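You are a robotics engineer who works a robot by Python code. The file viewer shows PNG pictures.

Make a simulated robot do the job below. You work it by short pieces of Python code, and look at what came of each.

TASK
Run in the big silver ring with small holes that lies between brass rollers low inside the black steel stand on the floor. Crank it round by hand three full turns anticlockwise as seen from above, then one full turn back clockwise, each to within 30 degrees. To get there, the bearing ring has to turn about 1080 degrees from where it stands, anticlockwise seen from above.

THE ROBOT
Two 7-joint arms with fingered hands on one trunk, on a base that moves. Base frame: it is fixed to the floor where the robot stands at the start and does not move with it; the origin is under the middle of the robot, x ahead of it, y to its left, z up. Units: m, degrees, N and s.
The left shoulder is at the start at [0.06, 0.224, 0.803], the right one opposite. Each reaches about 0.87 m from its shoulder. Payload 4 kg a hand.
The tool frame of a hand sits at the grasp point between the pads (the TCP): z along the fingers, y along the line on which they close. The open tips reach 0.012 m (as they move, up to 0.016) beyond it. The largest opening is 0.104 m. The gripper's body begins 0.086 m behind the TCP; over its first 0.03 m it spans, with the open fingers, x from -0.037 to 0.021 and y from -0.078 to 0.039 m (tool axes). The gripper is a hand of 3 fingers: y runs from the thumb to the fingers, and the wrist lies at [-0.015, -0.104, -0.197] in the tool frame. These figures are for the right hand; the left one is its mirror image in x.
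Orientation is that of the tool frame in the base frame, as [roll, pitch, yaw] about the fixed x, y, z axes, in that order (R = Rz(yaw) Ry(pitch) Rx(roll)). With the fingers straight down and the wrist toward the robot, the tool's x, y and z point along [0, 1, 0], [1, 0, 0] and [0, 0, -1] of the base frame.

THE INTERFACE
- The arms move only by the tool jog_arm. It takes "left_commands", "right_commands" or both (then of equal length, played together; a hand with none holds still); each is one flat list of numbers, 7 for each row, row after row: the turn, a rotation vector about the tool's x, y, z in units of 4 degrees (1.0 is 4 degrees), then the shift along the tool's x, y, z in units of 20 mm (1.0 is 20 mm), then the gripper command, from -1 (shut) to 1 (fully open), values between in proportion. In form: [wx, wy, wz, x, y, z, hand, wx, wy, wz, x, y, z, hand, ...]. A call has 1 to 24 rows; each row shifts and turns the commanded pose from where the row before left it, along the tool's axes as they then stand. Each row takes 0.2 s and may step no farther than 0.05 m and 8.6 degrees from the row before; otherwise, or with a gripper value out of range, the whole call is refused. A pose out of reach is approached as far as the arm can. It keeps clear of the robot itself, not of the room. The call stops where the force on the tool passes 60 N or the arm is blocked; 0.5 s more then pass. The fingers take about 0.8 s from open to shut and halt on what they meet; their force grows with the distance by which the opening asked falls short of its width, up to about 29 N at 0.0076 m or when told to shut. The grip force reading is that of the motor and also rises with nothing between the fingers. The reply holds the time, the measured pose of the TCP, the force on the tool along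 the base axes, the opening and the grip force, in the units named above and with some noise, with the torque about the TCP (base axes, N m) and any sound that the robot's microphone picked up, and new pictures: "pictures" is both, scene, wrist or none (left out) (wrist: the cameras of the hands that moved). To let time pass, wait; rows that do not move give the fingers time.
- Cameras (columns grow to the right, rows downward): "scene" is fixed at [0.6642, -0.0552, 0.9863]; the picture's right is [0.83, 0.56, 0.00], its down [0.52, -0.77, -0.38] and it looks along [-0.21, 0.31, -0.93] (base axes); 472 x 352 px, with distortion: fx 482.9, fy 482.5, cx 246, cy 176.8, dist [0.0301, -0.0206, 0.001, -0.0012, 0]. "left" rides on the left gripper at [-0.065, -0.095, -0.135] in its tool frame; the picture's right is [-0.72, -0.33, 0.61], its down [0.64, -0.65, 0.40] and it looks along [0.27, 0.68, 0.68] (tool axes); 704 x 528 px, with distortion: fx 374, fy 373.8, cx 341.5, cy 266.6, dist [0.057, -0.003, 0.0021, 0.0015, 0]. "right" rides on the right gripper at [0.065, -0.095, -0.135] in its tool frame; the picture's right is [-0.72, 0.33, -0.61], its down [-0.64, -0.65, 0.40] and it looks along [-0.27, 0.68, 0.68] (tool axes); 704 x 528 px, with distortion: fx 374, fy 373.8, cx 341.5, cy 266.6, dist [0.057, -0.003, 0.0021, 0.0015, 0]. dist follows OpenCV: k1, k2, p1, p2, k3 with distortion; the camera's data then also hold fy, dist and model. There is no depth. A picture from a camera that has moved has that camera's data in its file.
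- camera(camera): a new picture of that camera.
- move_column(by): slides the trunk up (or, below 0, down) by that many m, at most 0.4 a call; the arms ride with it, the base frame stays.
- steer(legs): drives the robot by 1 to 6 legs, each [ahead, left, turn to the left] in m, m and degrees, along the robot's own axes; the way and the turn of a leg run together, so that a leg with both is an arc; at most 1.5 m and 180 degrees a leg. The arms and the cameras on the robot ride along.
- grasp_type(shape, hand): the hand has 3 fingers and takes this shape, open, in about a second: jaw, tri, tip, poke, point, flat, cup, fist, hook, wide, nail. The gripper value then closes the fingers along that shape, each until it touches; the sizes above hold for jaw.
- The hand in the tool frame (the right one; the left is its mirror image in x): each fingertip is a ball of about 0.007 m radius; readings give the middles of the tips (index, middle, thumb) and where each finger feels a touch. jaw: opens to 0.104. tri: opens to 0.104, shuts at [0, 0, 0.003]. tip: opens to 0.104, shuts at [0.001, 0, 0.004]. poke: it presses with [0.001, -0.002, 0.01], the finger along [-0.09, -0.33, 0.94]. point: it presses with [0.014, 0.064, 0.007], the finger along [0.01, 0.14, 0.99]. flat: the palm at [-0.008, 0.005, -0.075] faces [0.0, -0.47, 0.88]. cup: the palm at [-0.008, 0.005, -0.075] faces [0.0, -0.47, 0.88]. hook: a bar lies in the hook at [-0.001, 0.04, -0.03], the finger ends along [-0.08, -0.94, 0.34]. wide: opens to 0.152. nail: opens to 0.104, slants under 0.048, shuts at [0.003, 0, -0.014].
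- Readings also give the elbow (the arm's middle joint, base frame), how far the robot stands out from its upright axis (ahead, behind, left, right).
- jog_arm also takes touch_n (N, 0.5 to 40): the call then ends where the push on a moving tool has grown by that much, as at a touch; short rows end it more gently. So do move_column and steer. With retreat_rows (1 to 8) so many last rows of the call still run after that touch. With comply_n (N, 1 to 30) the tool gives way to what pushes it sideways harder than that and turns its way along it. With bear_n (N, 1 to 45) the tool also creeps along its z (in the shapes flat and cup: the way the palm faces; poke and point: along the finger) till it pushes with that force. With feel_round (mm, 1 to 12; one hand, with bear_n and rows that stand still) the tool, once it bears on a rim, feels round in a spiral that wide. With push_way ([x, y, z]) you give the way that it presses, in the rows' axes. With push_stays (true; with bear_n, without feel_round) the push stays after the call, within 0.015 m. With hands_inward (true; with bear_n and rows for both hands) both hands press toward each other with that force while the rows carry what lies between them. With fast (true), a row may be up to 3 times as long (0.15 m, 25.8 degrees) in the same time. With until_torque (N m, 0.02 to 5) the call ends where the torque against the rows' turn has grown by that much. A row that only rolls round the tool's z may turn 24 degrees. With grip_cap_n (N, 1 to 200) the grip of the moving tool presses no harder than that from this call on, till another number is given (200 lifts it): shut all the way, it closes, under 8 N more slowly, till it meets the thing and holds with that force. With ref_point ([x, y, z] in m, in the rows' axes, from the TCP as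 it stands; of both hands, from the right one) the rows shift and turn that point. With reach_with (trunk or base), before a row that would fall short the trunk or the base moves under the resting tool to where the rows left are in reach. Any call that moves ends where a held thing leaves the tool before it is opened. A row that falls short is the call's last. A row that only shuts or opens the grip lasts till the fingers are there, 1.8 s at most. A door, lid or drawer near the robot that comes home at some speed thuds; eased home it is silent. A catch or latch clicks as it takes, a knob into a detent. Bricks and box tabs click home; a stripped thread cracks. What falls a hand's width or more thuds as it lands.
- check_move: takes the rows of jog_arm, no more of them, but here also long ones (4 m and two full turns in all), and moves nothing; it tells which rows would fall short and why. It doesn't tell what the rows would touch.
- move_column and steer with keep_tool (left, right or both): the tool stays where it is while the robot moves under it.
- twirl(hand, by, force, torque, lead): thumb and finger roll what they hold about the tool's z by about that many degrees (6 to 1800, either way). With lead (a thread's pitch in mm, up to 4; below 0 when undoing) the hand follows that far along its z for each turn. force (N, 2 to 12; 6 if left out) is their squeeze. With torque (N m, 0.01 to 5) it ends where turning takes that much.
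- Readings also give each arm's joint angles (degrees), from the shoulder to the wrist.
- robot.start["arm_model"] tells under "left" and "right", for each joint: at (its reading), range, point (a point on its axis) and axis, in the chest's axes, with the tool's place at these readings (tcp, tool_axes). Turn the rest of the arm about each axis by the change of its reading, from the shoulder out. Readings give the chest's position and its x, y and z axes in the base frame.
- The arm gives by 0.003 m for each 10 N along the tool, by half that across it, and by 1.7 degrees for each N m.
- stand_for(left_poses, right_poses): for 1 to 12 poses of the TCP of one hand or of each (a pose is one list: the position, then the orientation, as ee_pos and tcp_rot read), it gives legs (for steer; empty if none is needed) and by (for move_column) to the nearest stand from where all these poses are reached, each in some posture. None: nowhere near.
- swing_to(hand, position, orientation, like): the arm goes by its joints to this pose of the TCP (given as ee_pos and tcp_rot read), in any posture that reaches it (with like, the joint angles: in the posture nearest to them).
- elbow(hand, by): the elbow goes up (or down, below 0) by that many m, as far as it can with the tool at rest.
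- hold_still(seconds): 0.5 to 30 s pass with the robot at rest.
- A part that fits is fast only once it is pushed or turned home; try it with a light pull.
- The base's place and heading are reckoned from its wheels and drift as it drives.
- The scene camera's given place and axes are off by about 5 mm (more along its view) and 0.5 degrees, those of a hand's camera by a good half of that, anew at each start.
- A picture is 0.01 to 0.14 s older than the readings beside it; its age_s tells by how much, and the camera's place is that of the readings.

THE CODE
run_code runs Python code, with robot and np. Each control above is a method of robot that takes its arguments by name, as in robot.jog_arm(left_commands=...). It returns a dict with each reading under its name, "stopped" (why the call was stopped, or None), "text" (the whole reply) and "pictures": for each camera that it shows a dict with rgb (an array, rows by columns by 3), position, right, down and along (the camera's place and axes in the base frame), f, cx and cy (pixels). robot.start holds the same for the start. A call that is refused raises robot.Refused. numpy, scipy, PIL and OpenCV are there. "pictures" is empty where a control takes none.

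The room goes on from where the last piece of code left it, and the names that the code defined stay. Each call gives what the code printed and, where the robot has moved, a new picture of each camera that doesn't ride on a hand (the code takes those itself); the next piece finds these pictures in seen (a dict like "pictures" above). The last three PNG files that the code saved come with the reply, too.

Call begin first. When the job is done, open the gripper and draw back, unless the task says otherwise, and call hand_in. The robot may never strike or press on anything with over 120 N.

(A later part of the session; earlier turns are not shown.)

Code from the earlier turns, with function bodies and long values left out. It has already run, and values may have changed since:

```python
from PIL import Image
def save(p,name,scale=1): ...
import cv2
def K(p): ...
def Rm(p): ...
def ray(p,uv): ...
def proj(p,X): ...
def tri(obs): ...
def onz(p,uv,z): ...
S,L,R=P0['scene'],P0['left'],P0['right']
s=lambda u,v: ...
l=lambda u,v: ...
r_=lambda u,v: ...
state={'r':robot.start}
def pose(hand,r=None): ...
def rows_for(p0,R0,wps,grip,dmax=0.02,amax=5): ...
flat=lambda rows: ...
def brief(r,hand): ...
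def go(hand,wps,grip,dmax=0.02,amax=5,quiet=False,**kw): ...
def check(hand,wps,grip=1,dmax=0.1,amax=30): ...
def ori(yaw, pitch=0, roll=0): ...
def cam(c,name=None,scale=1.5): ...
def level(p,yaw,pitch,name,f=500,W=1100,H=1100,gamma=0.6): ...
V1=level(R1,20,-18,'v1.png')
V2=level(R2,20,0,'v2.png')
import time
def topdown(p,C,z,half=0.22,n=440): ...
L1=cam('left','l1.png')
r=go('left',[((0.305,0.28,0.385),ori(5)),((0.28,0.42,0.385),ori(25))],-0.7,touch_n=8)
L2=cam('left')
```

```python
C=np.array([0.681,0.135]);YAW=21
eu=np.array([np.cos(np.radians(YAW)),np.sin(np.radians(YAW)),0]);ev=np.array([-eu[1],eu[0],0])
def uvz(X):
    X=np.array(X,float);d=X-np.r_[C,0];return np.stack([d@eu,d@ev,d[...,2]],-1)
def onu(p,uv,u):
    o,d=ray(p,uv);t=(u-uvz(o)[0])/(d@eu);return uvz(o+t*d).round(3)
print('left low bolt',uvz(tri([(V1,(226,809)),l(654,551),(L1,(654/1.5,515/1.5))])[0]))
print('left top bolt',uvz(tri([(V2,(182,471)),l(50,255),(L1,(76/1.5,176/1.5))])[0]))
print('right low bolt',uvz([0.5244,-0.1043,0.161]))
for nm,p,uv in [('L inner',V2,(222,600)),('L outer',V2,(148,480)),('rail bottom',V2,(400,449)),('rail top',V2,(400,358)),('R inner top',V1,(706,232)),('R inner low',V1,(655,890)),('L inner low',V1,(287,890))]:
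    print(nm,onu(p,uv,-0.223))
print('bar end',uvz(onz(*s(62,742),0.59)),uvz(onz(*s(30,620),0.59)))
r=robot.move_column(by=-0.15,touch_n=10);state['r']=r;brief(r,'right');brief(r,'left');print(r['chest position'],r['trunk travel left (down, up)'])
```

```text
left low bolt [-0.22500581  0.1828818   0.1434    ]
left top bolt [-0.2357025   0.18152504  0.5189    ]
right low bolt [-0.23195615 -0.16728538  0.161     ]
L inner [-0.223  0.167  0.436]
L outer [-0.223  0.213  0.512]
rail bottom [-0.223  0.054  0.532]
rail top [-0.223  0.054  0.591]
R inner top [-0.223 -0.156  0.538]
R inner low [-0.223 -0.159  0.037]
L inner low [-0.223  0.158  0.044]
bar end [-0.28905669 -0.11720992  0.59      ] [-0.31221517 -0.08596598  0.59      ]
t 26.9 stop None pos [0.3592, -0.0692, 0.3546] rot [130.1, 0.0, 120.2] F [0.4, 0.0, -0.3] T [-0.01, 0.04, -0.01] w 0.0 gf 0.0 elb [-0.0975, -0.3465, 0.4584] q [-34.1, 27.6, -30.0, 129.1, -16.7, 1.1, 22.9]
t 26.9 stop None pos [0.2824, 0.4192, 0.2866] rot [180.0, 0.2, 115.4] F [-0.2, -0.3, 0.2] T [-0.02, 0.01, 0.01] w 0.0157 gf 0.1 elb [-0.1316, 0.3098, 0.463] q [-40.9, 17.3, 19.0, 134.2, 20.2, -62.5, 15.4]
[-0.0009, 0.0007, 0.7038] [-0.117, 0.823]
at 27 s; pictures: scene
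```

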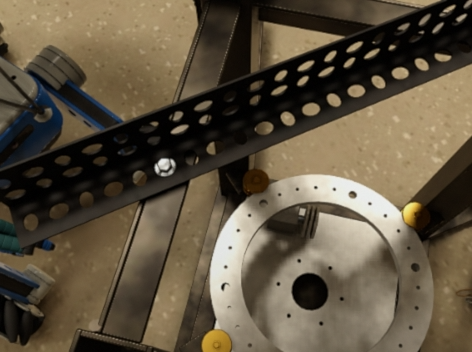

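```python
print(r['text'])
```

```text
time: 26.9
left_ee_pos: [0.2824, 0.4192, 0.2866]
left_tcp_rot: [180.0, 0.2, 115.4]
left_wrist_force: [-0.2, -0.3, 0.2]
left_wrist_torque: [-0.02, 0.01, 0.01]
left_grip_width: 0.0157
left_finger_force: 0.1
left_shape: jaw
left_fingertips: [[-0.0056, 0.0148, 0.0041], [0.0102, 0.015, 0.0047], [0.0003, -0.0157, 0.0031]]
left_joint angles: [-40.9, 17.3, 19.0, 134.2, 20.2, -62.5, 15.4]
left_elbow: [-0.1316, 0.3098, 0.463]
right_ee_pos: [0.3592, -0.0692, 0.3546]
right_tcp_rot: [130.1, 0.0, 120.2]
right_wrist_force: [0.4, 0.0, -0.3]
right_wrist_torque: [-0.01, 0.04, -0.01]
right_grip_width: 0.0
right_finger_force: 0.0
right_shape: poke
right_fingertips: [[0.0014, 0.0019, 0.0031], [-0.0081, -0.0039, -0.0469], [0.0055, -0.0035, -0.0414]]
right_joint angles: [-34.1, 27.6, -30.0, 129.1, -16.7, 1.1, 22.9]
right_elbow: [-0.0975, -0.3465, 0.4584]
right hand out of reach, approached as far as the arm can: row 1 (row 1: the arm would meet the robot's body; short by 0.052 m and 0.0 degrees)
trunk travel left (down, up): [-0.117, 0.823]
robot x, y, heading: [0.0026, -0.0022, -0.1]
stands out: [0.379, 0.343, 0.462, 0.418]
chest position: [-0.0009, 0.0007, 0.7038]
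chest axes: [[1.0, 0.0, -0.0001], [0.0, 1.0, -0.0004], [0.0001, 0.0004, 1.0]]
at 27 s; pictures: none, as the robot has not moved
```

```python
TIP=np.array([0.0014,0.001,0.0035]);RB=0.007;ZR=0.203;RH=0.154;PITCH=20
def yaw_at(th): return YAW+np.interp(th,[140,160,250,260],[40,30,-20,-25])
def tip_pose(th,h,rad=None,pitch=None):
    Rr=ori(yaw_at(th),PITCH if pitch is None else pitch);a=np.radians(th);rad=rad or RH
    ball=np.array([C[0]+rad*np.cos(a),C[1]+rad*np.sin(a),ZR+RB+h])
    return ball-Rr.apply(TIP),Rr
for th in [140,160,180,205,230,250,260]:
    p,Rr=tip_pose(th,0)
    print(th,'tip',uvz(p).round(3),'cam',uvz(p+Rr.apply([0.065,-0.095,-0.135])).round(3),'wrist',uvz(p+Rr.apply([-0.015,-0.104,-0.197])).round(3))
pre=tip_pose(201,0.07,rad=0.27)
print(pre[0])
wps=[pre,tip_pose(201,0.04)]+[tip_pose(t,0) for t in [180,160,150,180,205,230,250,260]]
_=check('right',wps,dmax=0.1,amax=40)
```

```text
140 tip [-0.075  0.132  0.213] cam [-0.221  0.095  0.307] wrist [-0.192  0.015  0.362]
160 tip [-0.117  0.099  0.213] cam [-0.267  0.087  0.307] wrist [-0.253  0.003  0.362]
180 tip [-0.145  0.053  0.213] cam [-0.295  0.071  0.307] wrist [-0.297 -0.014  0.362]
205 tip [-0.156 -0.012  0.213] cam [-0.296  0.041  0.307] wrist [-0.319 -0.042  0.362]
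230 tip [-0.137 -0.076  0.213] cam [-0.261  0.009  0.307] wrist [-0.302 -0.065  0.362]
250 tip [-0.104 -0.117  0.213] cam [-0.209 -0.009  0.307] wrist [-0.264 -0.074  0.362]
260 tip [-0.082 -0.132  0.213] cam [-0.177 -0.016  0.307] wrist [-0.238 -0.076  0.362]
[0.42771259 0.03599663 0.2829469 ]
every row is in reach
right fingertips at the last pose, as now bent (base frame): [[0.654, -0.016, 0.21], [0.632, -0.025, 0.255], [0.636, -0.011, 0.25]]
at 27 s; pictures: scene
```

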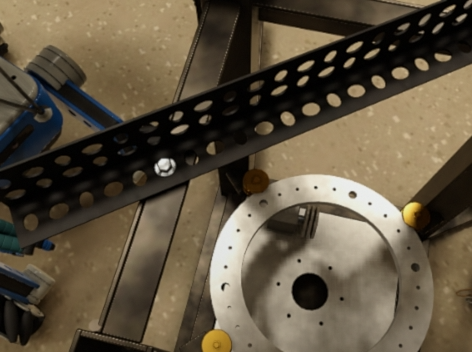

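```python
from scipy import ndimage as ndi
TH=np.arange(0,360,0.25);RS=np.arange(0.136,0.1721,0.001)
def polar(p,Cc=(0.681,0.134),z=0.206):
    a=np.radians(TH)[None,:];rr=RS[:,None]
    X=np.c_[(Cc[0]+rr*np.cos(a)).ravel(),(Cc[1]+rr*np.sin(a)).ravel(),np.full(len(RS)*len(TH),z)]
    uv=proj(p,X).reshape(len(RS),len(TH),2).astype('f4')
    return cv2.remap(p['rgb'],uv[...,0],uv[...,1],cv2.INTER_LINEAR).astype(float)
def phase(p,lo=-10,hi=150,**kw):
    # angle of the big holes, modulo 60 degrees, from the far part of the ring
    g=polar(p,**kw).mean(2)
    bg=ndi.median_filter(g,size=(21,41),mode='wrap'); d=np.clip(1-g/np.maximum(bg,1),0,0.5)
    sel=((TH-lo)%360)<(hi-lo)
    best=[]
    phs=np.arange(0,60,0.25)
    for ph in phs:
        ds=((TH-ph+6)%12-6);db=((TH-ph+30)%60-30)
        T=np.maximum(np.clip((0.0032-np.hypot(np.radians(ds)[None]*RH,RS[:,None]-RH))/0.002+0.5,0,1),np.clip((0.0065-np.hypot(np.radians(db)[None]*RH,RS[:,None]-RH))/0.002+0.5,0,1))
        best.append(np.corrcoef(T[:,sel].ravel(),d[:,sel].ravel())[0,1])
    best=np.array(best);i=best.argmax()
    other=best[np.abs((phs-phs[i]+30)%60-30)>6].max()
    return phs[i],round(best[i],2),round(other,2)
t0=time.time();print(phase(S),time.time()-t0)
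r=go('right',[pre],-1,touch_n=8)
print(r['right_fingertips'])
Sp=cam('scene');print(phase(Sp))
Rp=cam('right','rp.png')
```

```text
(np.float64(40.0), np.float64(0.86), np.float64(0.52)) 1.066192865371704
t 33.9 stop None pos [0.4266, 0.0364, 0.2832] rot [160.1, 0.1, 118.2] F [0.4, 0.1, 0.9] T [0.03, -0.01, 0.03] w 0.0 gf 0.0 elb [0.0523, -0.2688, 0.3846] q [-6.7, 11.6, -42.4, 116.9, -11.6, -49.4, 18.4]
[[0.0014, 0.0019, 0.0031], [-0.0081, -0.0039, -0.0469], [0.0055, -0.0035, -0.0414]]
(np.float64(40.0), np.float64(0.86), np.float64(0.52))
at 34 s; pictures: scene, rp.png
```

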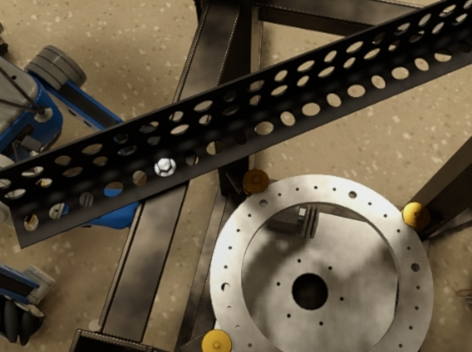

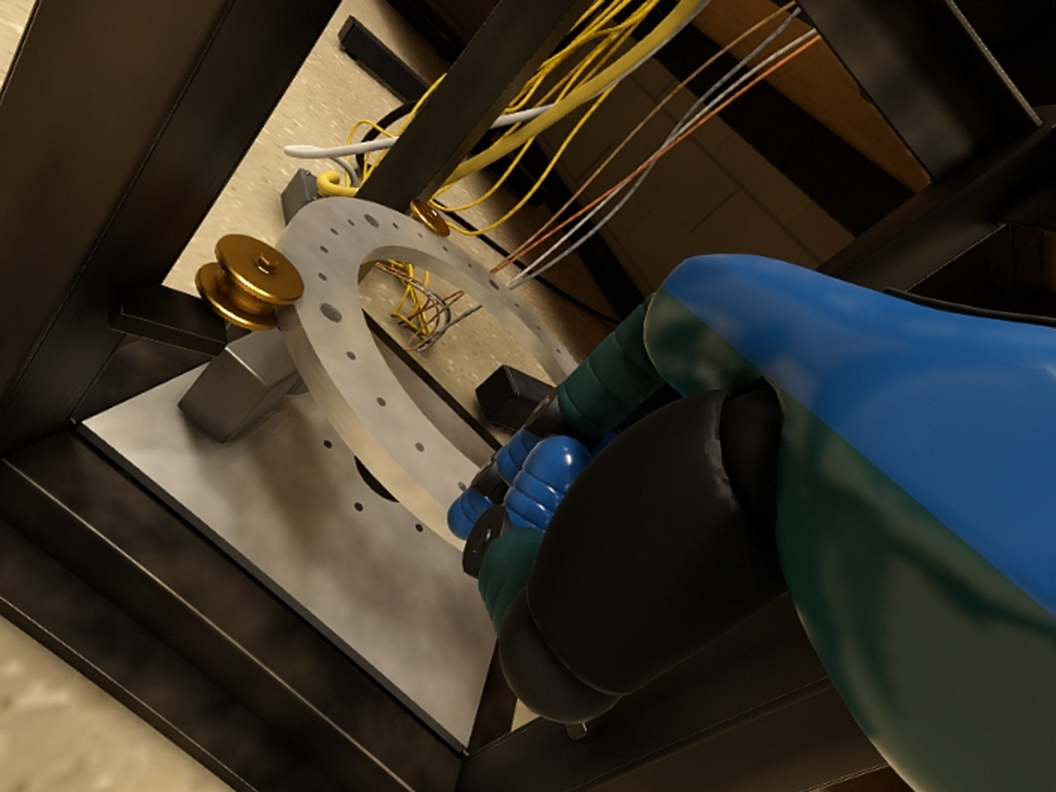

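```python
PITCH=14
def arc(t0,t1,h,step=6):
    n=max(1,int(np.ceil(abs(t1-t0)/step)))
    return [tip_pose(t,h) for t in np.linspace(t0,t1,n+1)[1:]]
r=go('right',[tip_pose(201,0.04)]+arc(201,245,0.025),-1,touch_n=5)
Sa=cam('scene','sa.png',2.5);print(phase(Sa))
Ra=cam('right','ra.png',1.3)
```

```text
t 44.9 stop None pos [0.6151, -0.0057, 0.2365] rot [165.8, -0.2, 93.9] F [-0.4, -0.4, -1.4] T [-0.03, -0.02, -0.01] w 0.0 gf 0.0 elb [0.2344, -0.2501, 0.4279] q [25.3, 10.9, -42.3, 80.9, -14.0, -55.6, 54.2]
(np.float64(40.0), np.float64(0.85), np.float64(0.52))
at 45 s; pictures: scene, sa.png, ra.png
```

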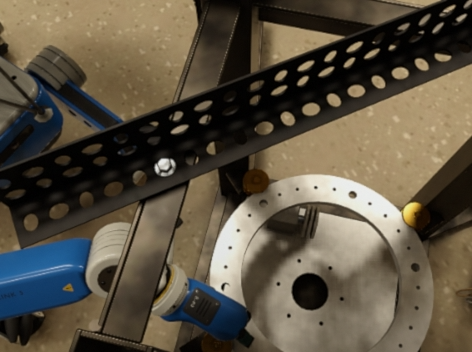

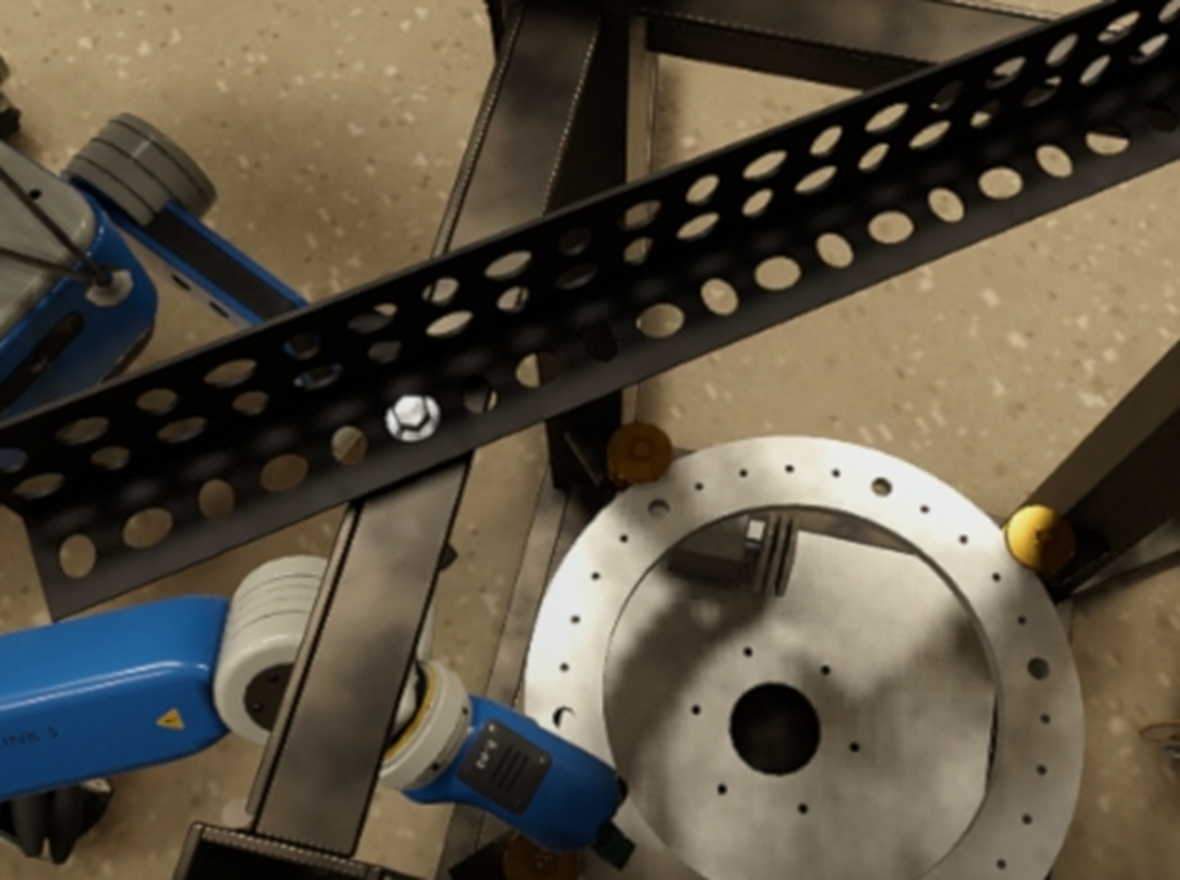

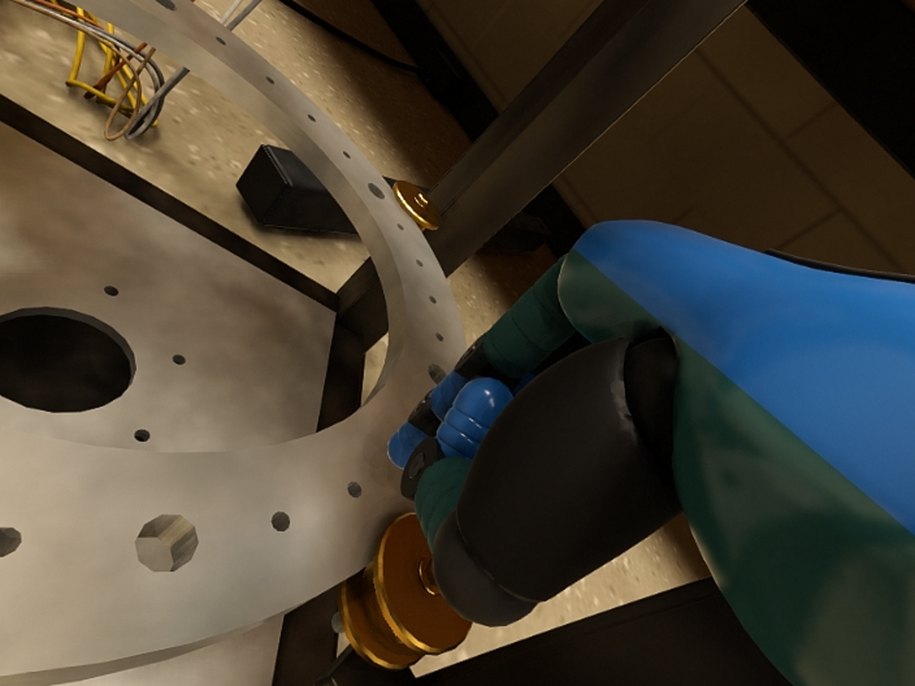

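```python
r=go('right',arc(245,160,0.025),-1,touch_n=5)
Sb=cam('scene','sa.png',2.5);print(phase(Sb,hi=130))
Rb=cam('right','ra.png',1.3)
```

```text
t 54.6 stop None pos [0.5366, 0.1869, 0.2382] rot [166.4, 0.0, 140.8] F [-0.1, 0.2, -0.1] T [0.03, 0.05, -0.01] w 0.0 gf 0.2 elb [0.2999, -0.2115, 0.4728] q [42.0, 7.7, -64.3, 70.8, 22.0, -33.9, 24.8]
(np.float64(40.0), np.float64(0.85), np.float64(0.53))
at 55 s; pictures: scene, sa.png, ra.png
```

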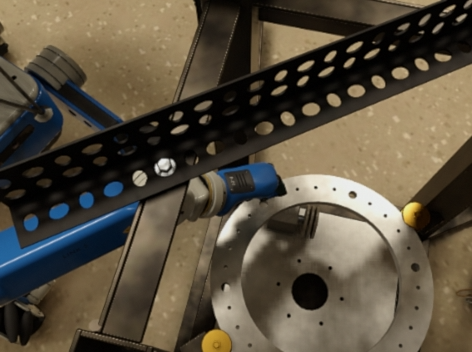

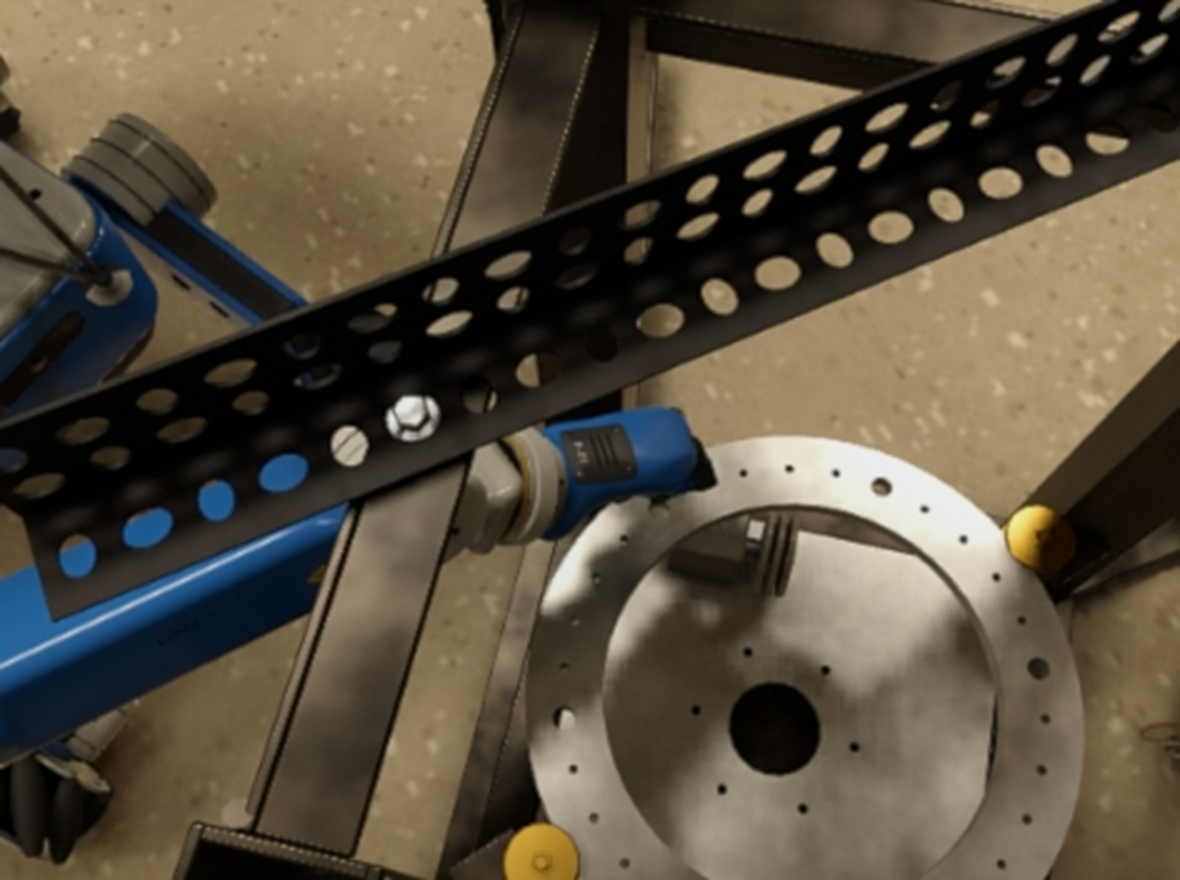

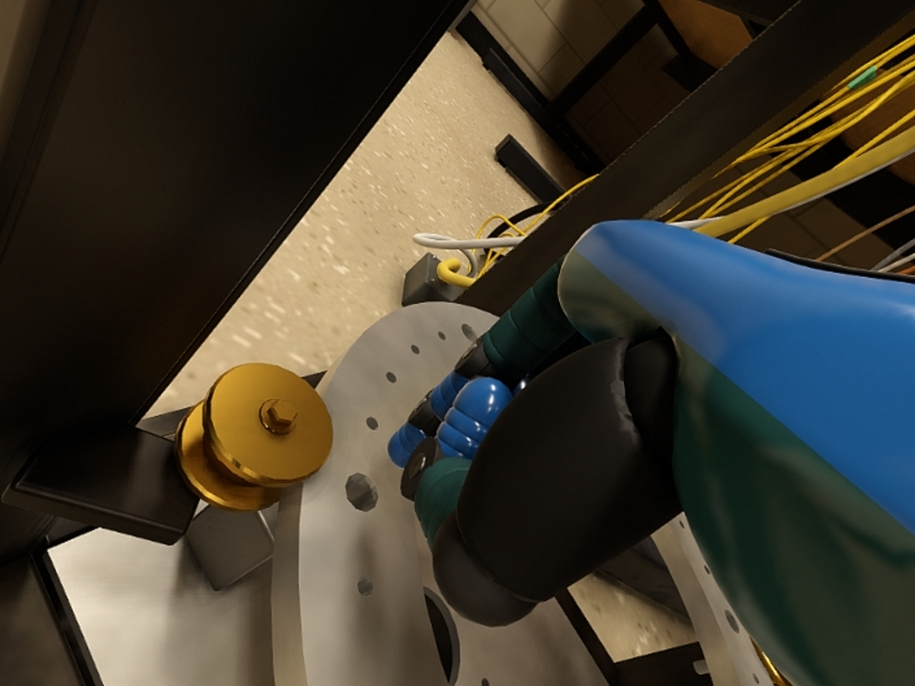

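```python
f13=lambda u,v:((u+.5)/1.3-.5,(v+.5)/1.3-.5)
h1=tri([(Rb,f13(361,492)),(Rp,(331/1.5,313/1.5))]);print(h1)
for z in [0.2,0.203,0.206]:
    a=onz(Rb,f13(361,492),z);b=onz(Ra,f13(167,543),z)
    print(z,a.round(4),b.round(4),'centre from a',(a[:2]-RH*np.array([np.cos(np.radians(160)),np.sin(np.radians(160))])).round(4),'from b',(b[:2]-RH*np.array([np.cos(np.radians(220)),np.sin(np.radians(220))])).round(4))
r=go('right',[tip_pose(160,0.008)],-1,touch_n=3)
r=go('right',[tip_pose(160,-0.008)],-1,dmax=0.001,touch_n=2.5)
print(r['text'])
Rc=cam('right','ra.png',1.3)
```

```text
(array([0.5243, 0.1823, 0.2092]), [0.0021, 0.0021])
0.2 [0.5341 0.1843 0.2   ] [0.5567 0.0406 0.2   ] centre from a [0.6788 0.1316] from b [0.6747 0.1396]
0.203 [0.5315 0.1832 0.203 ] [0.5552 0.0408 0.203 ] centre from a [0.6762 0.1306] from b [0.6732 0.1398]
0.206 [0.5289 0.1822 0.206 ] [0.5538 0.041  0.206 ] centre from a [0.6736 0.1295] from b [0.6717 0.14  ]
t 55.7 stop None pos [0.5345, 0.1861, 0.22] rot [165.9, 0.2, 141.3] F [0.2, -0.9, -0.1] T [0.01, 0.01, 0.03] w 0.0 gf 0.1 elb [0.2987, -0.2077, 0.4638] q [40.9, 6.9, -65.0, 68.1, 21.2, -30.9, 24.1]
t 58.6 stop stopped in row 12 (right hand): the force on the tool changed by as much as was asked; the commanded pose now lies on the row's line, as far along as the tool got pos [0.536, 0.1833, 0.2122] rot [165.9, 0.2, 141.3] F [-0.2, -0.2, 0.3] T [0.02, -0.01, 0.02] w 0.0 gf 0.0 elb [0.2943, -0.2067, 0.464] q [40.9, 6.6, -65.2, 66.4, 21.6, -29.4, 23.6]
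time: 58.6
left_ee_pos: [0.2803, 0.4205, 0.2867]
left_tcp_rot: [180.0, 0.2, 115.4]
left_wrist_force: [0.0, -0.4, 0.4]
left_wrist_torque: [-0.03, 0.02, 0.0]
left_grip_width: 0.0157
left_finger_force: 0.1
left_shape: jaw
left_fingertips: [[-0.0056, 0.0148, 0.0041], [0.0102, 0.015, 0.0047], [0.0003, -0.0157, 0.0031]]
left_joint angles: [-40.8, 17.4, 19.2, 134.5, 20.3, -62.9, 15.5]
left_elbow: [-0.1296, 0.3123, 0.4605]
right_ee_pos: [0.536, 0.1833, 0.2122]
right_tcp_rot: [165.9, 0.2, 141.3]
right_wrist_force: [-0.2, -0.2, 0.3]
right_wrist_torque: [0.02, -0.01, 0.02]
right_grip_width: 0.0
right_finger_force: 0.0
right_shape: poke
right_fingertips: [[0.0014, 0.0019, 0.0031], [-0.0081, -0.0039, -0.0469], [0.0055, -0.0035, -0.0414]]
right_touch: [[0.0044, 0.0037, 0.0104], -, -]
right_joint angles: [40.9, 6.6, -65.2, 66.4, 21.6, -29.4, 23.6]
right_elbow: [0.2943, -0.2067, 0.464]
right joints allow a turn about the tool's z of: [30.0, -10.0]
trunk travel left (down, up): [-0.117, 0.823]
robot x, y, heading: [0.0026, -0.0022, -0.1]
stands out: [0.575, 0.343, 0.462, 0.307]
chest position: [0.0011, -0.0002, 0.7018]
chest axes: [[1.0, 0.0, -0.0011], [0.0, 1.0, -0.0013], [0.0011, 0.0013, 1.0]]
stopped in row 12 (right hand): the force on the tool changed by as much as was asked; the commanded pose now lies on the row's line, as far along as the tool got
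at 59 s; pictures: scene, ra.png
```

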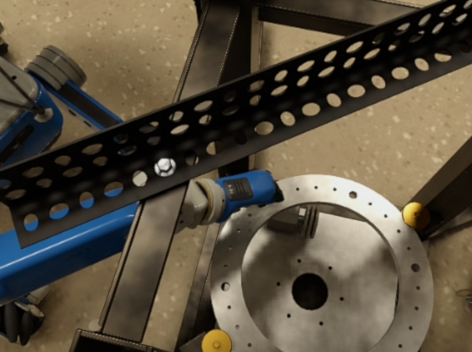

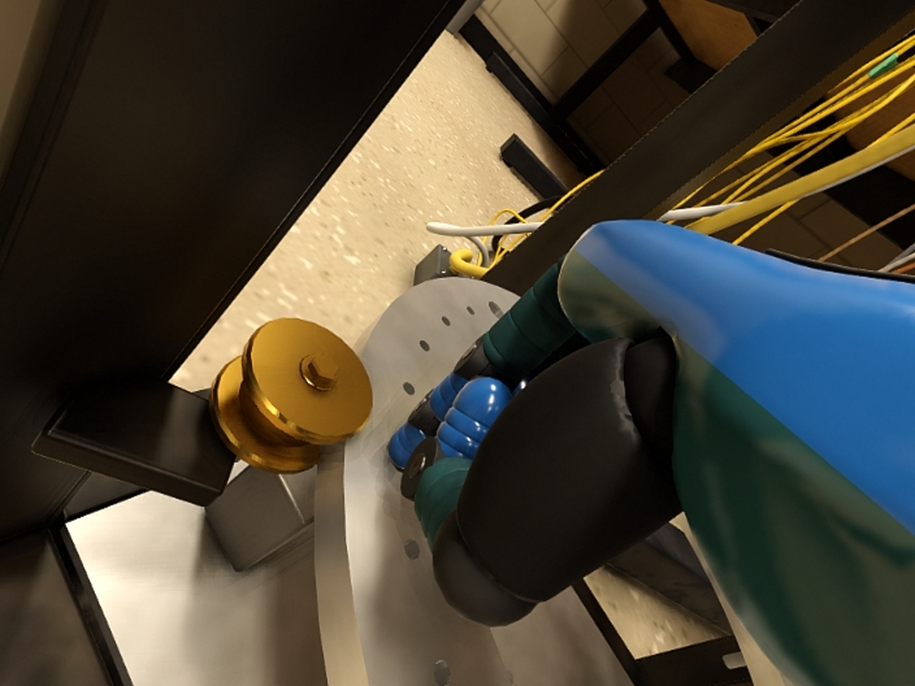

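```python
C=np.array([0.678,0.135]);ZR=0.202
def tip_state(r=None):
    p,Rr=pose('right',r);b=p+Rr.apply(TIP);d=b[:2]-C
    return round(float(np.degrees(np.arctan2(d[1],d[0]))%360),1),round(float(np.hypot(*d)),4),round(float(b[2]-RB-ZR),4)
DOWN=[0,-float(np.sin(np.radians(PITCH))),float(np.cos(np.radians(PITCH)))]
print(ori(30,PITCH).apply(DOWN),tip_state())
def drag(t1,N=7,step=4,lead=3):
    t0,rad,h=tip_state()
    p0,R0=tip_pose(t0,0,rad=rad)
    n=max(1,int(np.ceil(abs(t1-t0)/step)))
    wps=[tip_pose(t,0,rad=rr) for t,rr in zip(np.linspace(t0,t1,n+1)[1:],np.linspace(rad,RH,n+1)[1:])]
    rows=[[0]*6+[-1]]*lead+rows_for(p0,R0,wps,-1,dmax=0.03,amax=8)+[[0]*6+[-1]]*2
    assert len(rows)<=24
    r=robot.jog_arm(right_commands=flat(rows),bear_n=N,push_way=DOWN,pictures='scene');state['r']=r
    return r
ts0=tip_state()
r=drag(ts0[0]+24);brief(r,'right');print(r['text'][-700:]);print(ts0,tip_state())
print(phase(r['pictures']['scene'],hi=130))
Rc=cam('right','ra.png',1.3)
```

```text
[-1.50065890e-17 -4.98789471e-18 -1.00000000e+00] (160.4, 0.1507, 0.0)
t 61.3 stop None pos [0.5264, 0.1219, 0.2121] rot [166.0, -0.4, 127.7] F [-1.1, 0.3, 6.4] T [0.05, 0.01, 0.02] w 0.0 gf 0.0 elb [0.2399, -0.2461, 0.428] q [27.4, 10.6, -56.1, 80.4, 3.2, -39.9, 33.6]
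ht_mean force: [0.67, -0.07, 6.81]
right_wrist_torque: [0.05, 0.01, 0.02]
right_grip_width: 0.0
right_finger_force: 0.0
right_shape: poke
right_fingertips: [[0.0026, -0.0026, 0.0021], [-0.0081, -0.0039, -0.0469], [0.0055, -0.0035, -0.0414]]
right_touch: [[0.0053, 0.0023, 0.0099], -, -]
right_joint angles: [27.4, 10.6, -56.1, 80.4, 3.2, -39.9, 33.6]
right_elbow: [0.2399, -0.2461, 0.428]
right joints allow a turn about the tool's z of: [30.0, -40.0]
trunk travel left (down, up): [-0.117, 0.823]
robot x, y, heading: [0.0026, -0.0022, -0.1]
stands out: [0.566, 0.343, 0.462, 0.32]
chest position: [0.0001, 0.001, 0.7006]
chest axes: [[1.0, 0.0, -0.0003], [0.0, 1.0, -0.0009], [0.0003, 0.0009, 1.0]]
(160.4, 0.1507, 0.0) (184.1, 0.1514, -0.0)
(np.float64(3.0), np.float64(0.87), np.float64(0.51))
at 61 s; pictures: scene, ra.png
```

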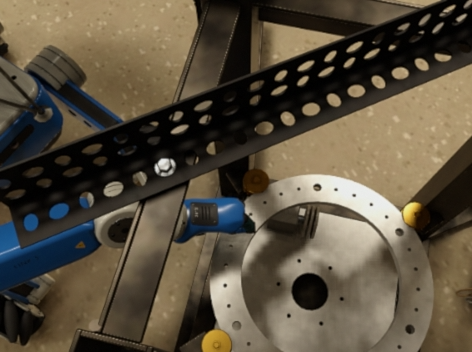

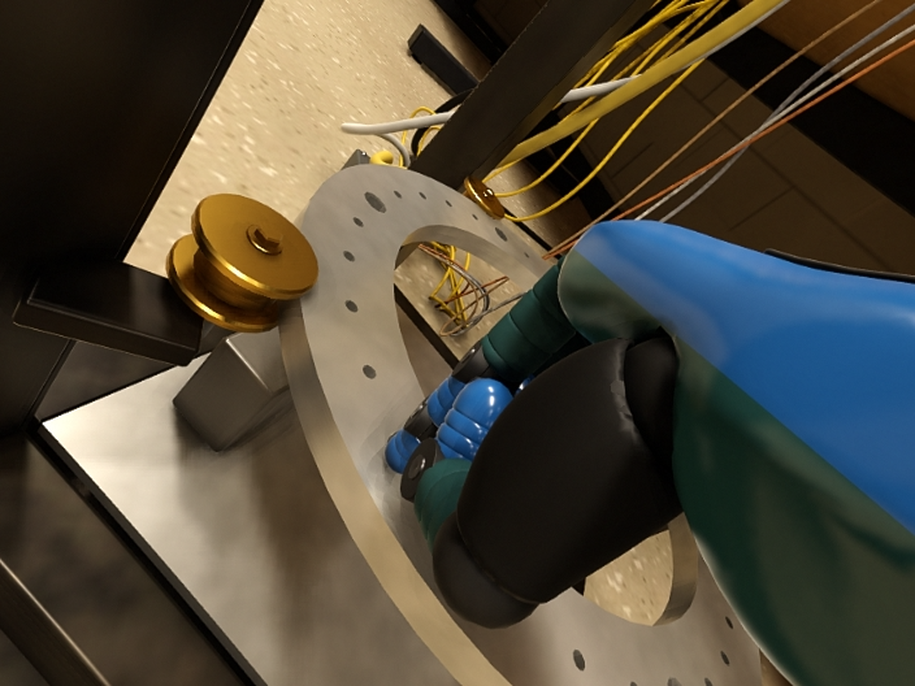

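```python
trk={'ph':3.0,'tot':23.0,'log':[]}
def update(p,expect,tag=''):
    ph,sc,oth=phase(p,hi=130)
    d=(ph-trk['ph']-expect+30)%60-30+expect
    trk['ph']=ph;trk['tot']+=d;trk['log'].append((tag,expect,d,trk['tot'],sc,oth));trk['last']=p
    ok=sc>0.65 and sc-oth>0.15 and abs(d-expect)<8
    return d,ok,sc
def stroke_to(t1,maxstep=23,verbose=True):
    t0=tip_state()[0];n=max(1,int(np.ceil(abs(t1-t0)/maxstep)))
    out=[]
    for t in np.linspace(t0,t1,n+1)[1:]:
        a=tip_state()[0];r=drag(t,lead=2);b=tip_state()
        d,ok,sc=update(r['pictures']['scene'],b[0]-a,'drag')
        out.append((round(b[0]-a,1),float(d)))
        if verbose: print(b,'ring',d,'tot',trk['tot'],sc,r['right_wrist_force'],r['right_elbow'],r['stopped'])
        if r['stopped'] or not ok or np.linalg.norm(r['right_wrist_force'])>16 or abs(b[1]-RH)>0.01 or 'out of reach' in r['text']:
            print(r['text'],out);raise RuntimeError('check')
    return out
def lift(h=0.022):
    p,Rr=pose('right')
    r=go('right',[(p+[0,0,h],Rr)],-1,dmax=0.008,quiet=True,pictures='scene')
    return update(r['pictures']['scene'],0,'lift')
stroke_to(246)
print(lift(),trk['tot'],tip_state())
r=robot.hold_still(seconds=1);print(update(cam('scene'),0),trk['tot'])
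```

```text
(204.1, 0.1564, 0.0001) ring 19.5 tot 42.5 0.84 [-1.6, -0.4, 6.4] [0.205, -0.2619, 0.4125] None
(225.5, 0.1541, -0.0002) ring 20.5 tot 63.0 0.85 [1.5, -0.1, 5.3] [0.1987, -0.2527, 0.4097] None
(246.2, 0.1554, 0.0007) ring 18.5 tot 81.5 0.86 [-1.8, -2.5, 8.3] [0.2179, -0.2324, 0.4108] None
(np.float64(0.25), np.True_, np.float64(0.87)) 81.75 (246.3, 0.1554, 0.018)
(np.float64(0.0), np.True_, np.float64(0.87)) 81.75
at 71 s; pictures: scene
```

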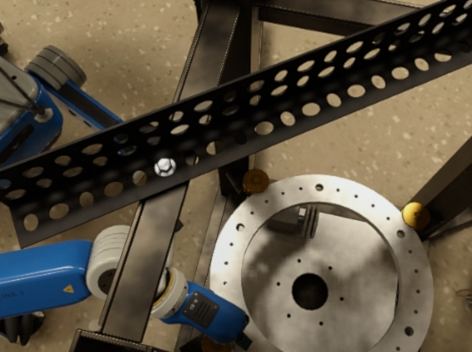

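```python
def travel(t1):
    t0=tip_state()[0]
    r=go('right',[tip_pose(t0,0.021)]+arc(t0,t1,0.021,step=6),-1,dmax=0.03,amax=8,quiet=True,pictures='scene')
    d,ok,sc=update(r['pictures']['scene'],0,'travel')
    if r['stopped'] or not ok or abs(d)>1.5 or np.linalg.norm(r['right_wrist_force'])>4 or r['right_elbow'][2]>0.52:
        print(r['text'],d,sc);raise RuntimeError('travel')
    return r['right_elbow']
def land(t):
    r=go('right',[tip_pose(t,0.006)],-1,dmax=0.008,quiet=True)
    r=go('right',[tip_pose(t,-0.006)],-1,dmax=0.001,touch_n=2.5,quiet=True)
    if abs(tip_state()[2])>0.004: print(r['text']);raise RuntimeError('land')
def cycle(ta,tb):
    e=travel(ta);land(ta);out=stroke_to(tb,verbose=False);e2=state['r']['right_elbow'];d,ok,sc=lift(0.024)
    print('t',state['r']['time'],out,'lift',d,'TOTAL',trk['tot'],'score',sc,'elbows',e,e2)
    if not ok: raise RuntimeError('lift')
for i in range(4): cycle(161,246)
```

```text
t 88.7 [(21.8, 20.0), (21.4, 21.0), (21.4, 19.75), (21.8, 22.25)] lift -0.5 TOTAL 164.25 score 0.84 elbows [0.3027, -0.2185, 0.4702] [0.2225, -0.2381, 0.4152]
t 106.6 [(20.7, 19.75), (22.0, 21.25), (21.1, 21.0), (21.6, 23.75)] lift -0.75 TOTAL 249.25 score 0.84 elbows [0.3024, -0.2181, 0.4705] [0.219, -0.2368, 0.4167]
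t 123.5 [(21.0, 20.0), (21.5, 21.0), (21.4, 22.25), (20.9, 22.5)] lift 0.0 TOTAL 335.0 score 0.85 elbows [0.3019, -0.2207, 0.4695] [0.2213, -0.2365, 0.4143]
t 140.8 [(21.4, 20.0), (22.0, 20.25), (20.4, 19.0), (22.3, 21.0)] lift 0.0 TOTAL 415.25 score 0.84 elbows [0.3001, -0.2193, 0.4677] [0.2185, -0.2366, 0.4152]
at 141 s; pictures: scene
```

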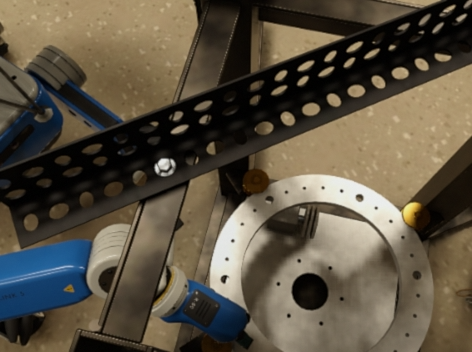

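```python
while 1080-trk['tot']>4:
    rem=1080-trk['tot']
    n=int(np.ceil(rem/84));span=min(85,rem/n*1.025)
    cycle(161 if span>60 else 180,(161 if span>60 else 180)+span)
r=robot.hold_still(seconds=1.5);S3=cam('scene');print(update(S3,0),trk['tot'])
Image.fromarray(np.hstack([topdown(S,(0.681,0.134),0.206,n=600),topdown(S3,(0.681,0.134),0.206,n=600)])).save('cmp.png')
```

```text
t 158.3 [(21.2, 19.5), (21.8, 20.75), (20.5, 22.0), (22.3, 24.75)] lift -1.25 TOTAL 501.0 score 0.86 elbows [0.3031, -0.2215, 0.4738] [0.2235, -0.2438, 0.4187]
t 176.0 [(20.9, 19.75), (21.7, 20.75), (20.5, 19.25), (22.3, 19.75)] lift 1.25 TOTAL 581.75 score 0.84 elbows [0.2973, -0.2177, 0.4677] [0.2157, -0.238, 0.4102]
t 194.0 [(21.7, 20.5), (20.2, 19.25), (22.0, 19.5), (21.5, 21.0)] lift -0.25 TOTAL 661.75 score 0.84 elbows [0.3052, -0.2239, 0.4714] [0.2312, -0.2454, 0.4197]
t 211.6 [(21.3, 20.25), (21.7, 20.25), (21.7, 21.75), (20.0, 22.75)] lift -0.5 TOTAL 746.25 score 0.87 elbows [0.3022, -0.2185, 0.4677] [0.2168, -0.2369, 0.4138]
t 230.6 [(20.7, 20.0), (21.9, 21.0), (20.6, 21.25), (21.4, 22.5)] lift -0.75 TOTAL 830.25 score 0.84 elbows [0.3004, -0.2172, 0.4696] [0.2239, -0.2352, 0.4122]
t 249.0 [(21.5, 20.5), (21.4, 20.5), (21.5, 19.5), (20.7, 23.0)] lift 1.0 TOTAL 914.75 score 0.86 elbows [0.2999, -0.2163, 0.4675] [0.2197, -0.2374, 0.4145]
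t 266.3 [(20.9, 20.0), (22.0, 20.5), (20.6, 18.5), (21.9, 21.75)] lift 0.0 TOTAL 995.5 score 0.85 elbows [0.2972, -0.2181, 0.4672] [0.2233, -0.2366, 0.4186]
t 278.4 [(20.8, 20.75), (22.3, 22.5)] lift 0.0 TOTAL 1038.75 score 0.87 elbows [0.2636, -0.2512, 0.44] [0.211, -0.2645, 0.4103]
t 290.9 [(21.1, 19.75), (20.8, 20.25)] lift -1.0 TOTAL 1077.75 score 0.85 elbows [0.2559, -0.2439, 0.435] [0.2031, -0.2621, 0.4097]
(np.float64(0.0), np.True_, np.float64(0.85)) 1077.75
at 292 s; pictures: scene, cmp.png
```

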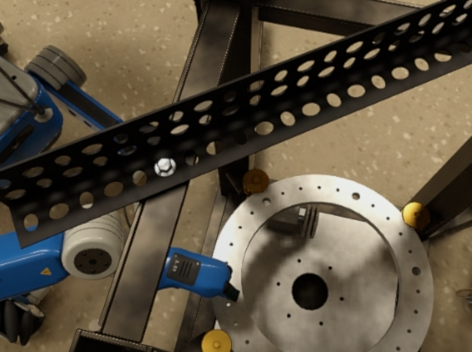

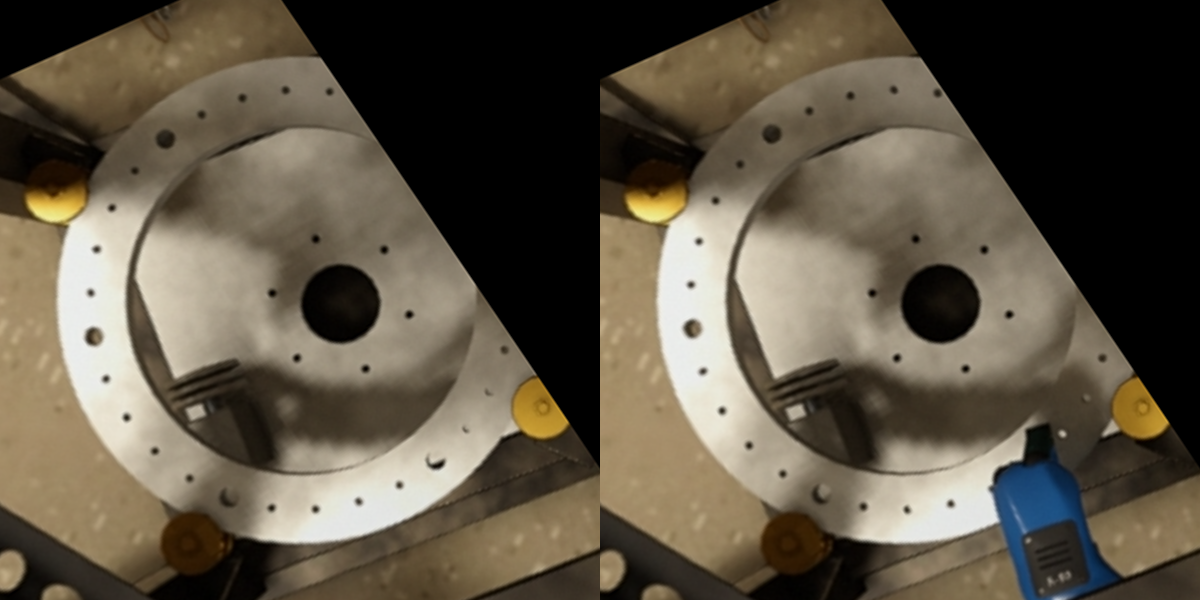

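```python
peak=trk['tot']
cycle(242,166)
```

```text
t 307.5 [(-19.1, -19.5), (-18.9, -18.5), (-18.5, -17.0), (-19.6, -17.5)] lift -0.75 TOTAL 1004.5 score 0.84 elbows [0.2347, -0.2572, 0.4239] [0.2837, -0.2236, 0.4546]
at 308 s; pictures: scene
```

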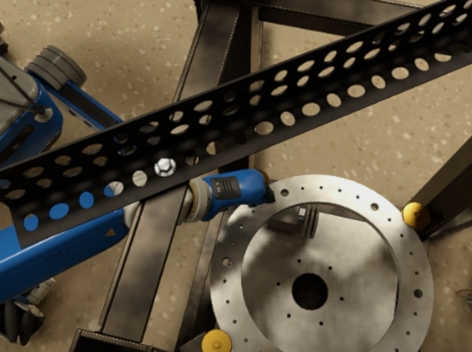

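```python
goal=719
while trk['tot']-goal>5:
    rem=trk['tot']-goal
    n=int(np.ceil(rem/76));span=min(78,rem/n*1.035)
    a=242 if span>50 else 225
    cycle(a,a-span)
print(peak,trk['tot'],peak-trk['tot'],tip_state())
```

```text
t 323.9 [(-18.7, -18.75), (-17.7, -18.0), (-18.6, -18.5), (-18.6, -17.75)] lift -0.5 TOTAL 931.0 score 0.84 elbows [0.2298, -0.2664, 0.4228] [0.2801, -0.2282, 0.4517]
t 340.5 [(-18.3, -19.0), (-17.7, -18.5), (-19.5, -18.5), (-17.5, -17.25)] lift 0.25 TOTAL 858.0 score 0.86 elbows [0.2342, -0.2587, 0.4262] [0.2782, -0.2248, 0.4483]
t 357.3 [(-18.6, -19.75), (-17.3, -16.0), (-17.7, -17.0), (-18.6, -16.25)] lift 0.25 TOTAL 789.25 score 0.85 elbows [0.2268, -0.2584, 0.422] [0.2757, -0.2312, 0.4464]
t 373.5 [(-18.6, -18.75), (-17.9, -18.25), (-17.7, -18.75), (-17.8, -18.0)] lift 0.25 TOTAL 715.75 score 0.85 elbows [0.2266, -0.2585, 0.4222] [0.2724, -0.2261, 0.4498]
1077.75 715.75 362.0 (170.3, 0.152, 0.0187)
at 374 s; pictures: scene
```

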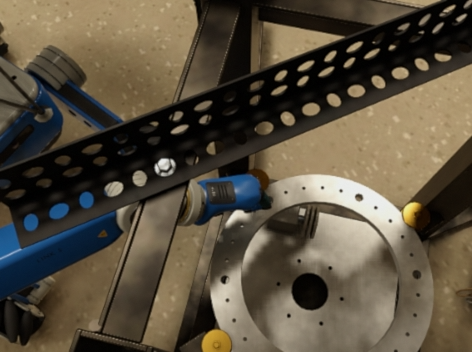

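```python
wps=[tip_pose(170,0.04)]+arc(170,201,0.045)+[tip_pose(201,0.07,rad=0.27,pitch=20),((0.36,-0.02,0.31),ori(28,25))]
c=check('right',wps,grip=-1,dmax=0.1,amax=30)
assert 'every row is in reach' in c['text']
r=go('right',wps,-1,touch_n=6)
assert not r['stopped']
r=robot.grasp_type(shape='jaw',hand='right');state['r']=r
r=robot.jog_arm(left_commands=[0,0,0,0,0,0,1],right_commands=[0,0,0,0,0,0,1]);state['r']=r
r=robot.hold_still(seconds=2);state['r']=r;brief(r,'right');brief(r,'left')
Sf=cam('scene');print(update(Sf,0),'total',trk['tot'],'back',peak-trk['tot'])
print('largest gap between finger and ring in any step',max(abs(e-d) for _,e,d,*_ in trk['log']))
Image.fromarray(np.hstack([S['rgb'],Sf['rgb']])).resize((1416,528),Image.LANCZOS).save('cmp.png')
Rf=cam('right','rf.png',1.3)
```

```text
every row is in reach
right fingertips at the last pose, as now bent (base frame): [[0.361, -0.016, 0.309], [0.343, -0.037, 0.352], [0.339, -0.023, 0.347]]
t 386.8 stop None pos [0.3586, -0.0162, 0.3109] rot [155.1, 0.0, 118.0] F [0.2, -0.4, 0.4] T [0.0, 0.0, 0.04] w 0.0 gf 0.0 elb [0.0632, -0.4006, 0.4329] q [-4.0, 37.7, -57.1, 132.9, -26.9, -50.2, 50.1]
t 391.1 stop None pos [0.3587, -0.0161, 0.3109] rot [155.1, 0.0, 118.0] F [-0.3, -0.4, -0.6] T [-0.01, -0.01, 0.0] w 0.0964 gf 0.2 elb [0.0656, -0.4026, 0.4333] q [-4.0, 37.7, -57.1, 132.9, -26.9, -50.2, 50.1]
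t 391.1 stop None pos [0.2802, 0.4203, 0.2871] rot [180.0, 0.2, 115.4] F [0.2, -1.2, -1.0] T [0.01, 0.01, 0.01] w 0.1029 gf 0.1 elb [-0.1297, 0.3101, 0.4616] q [-40.8, 17.4, 19.2, 134.4, 20.3, -62.8, 15.5]
(np.float64(0.0), np.True_, np.float64(0.85)) total 715.75 back 362.0
largest gap between finger and ring in any step 2.75
at 393 s; pictures: scene, cmp.png, rf.png
```

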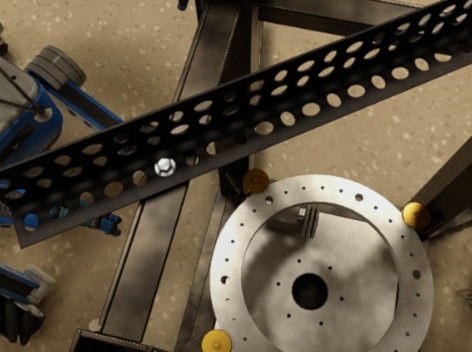

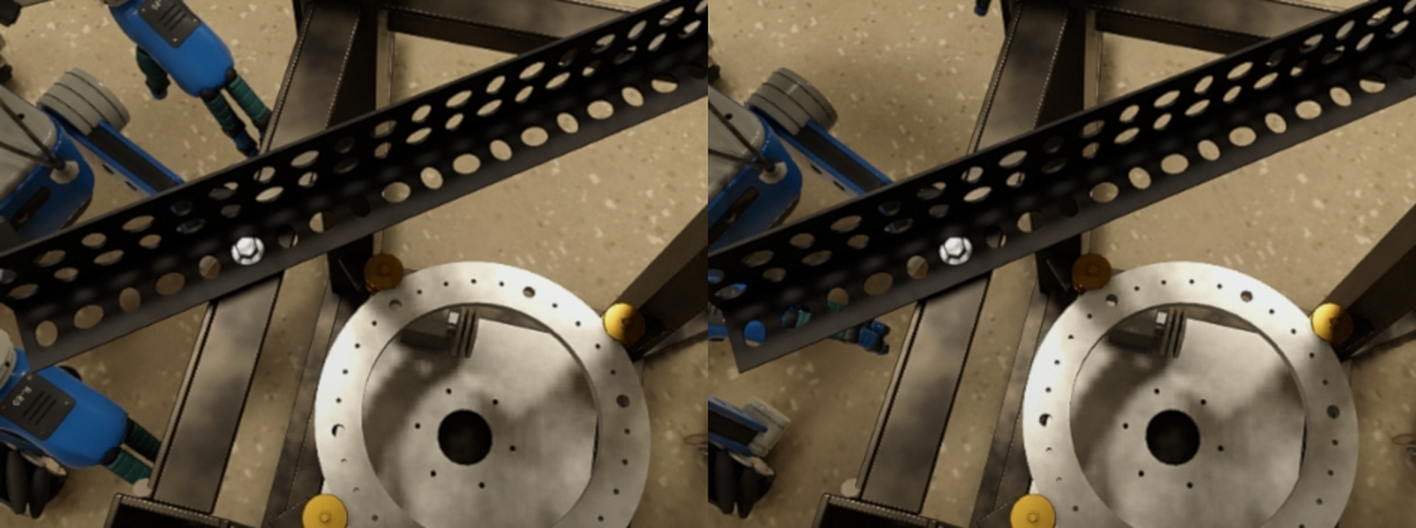

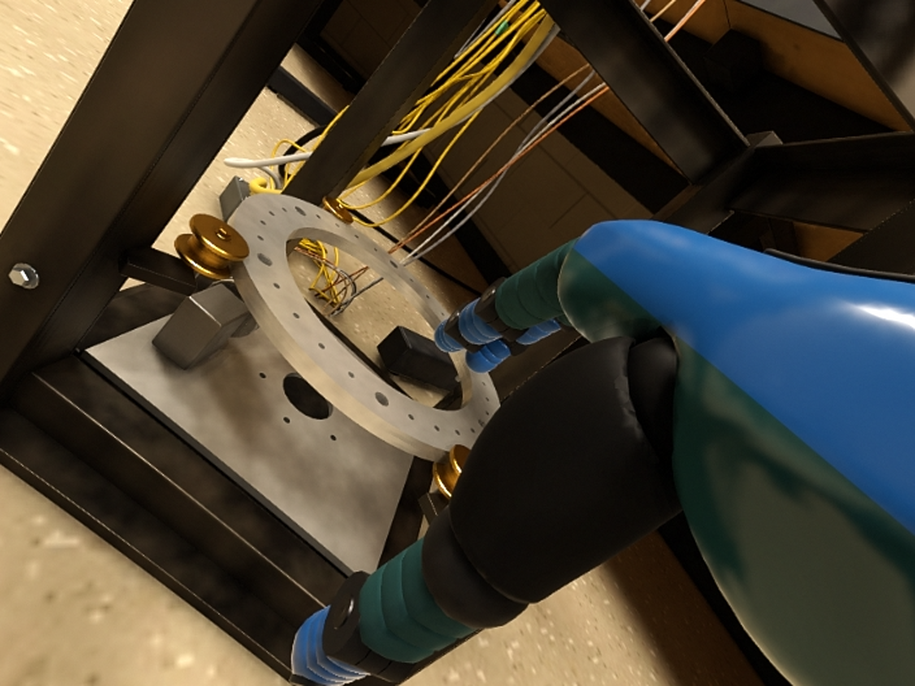

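Request:
hand_in()

```text
Handed in.
```

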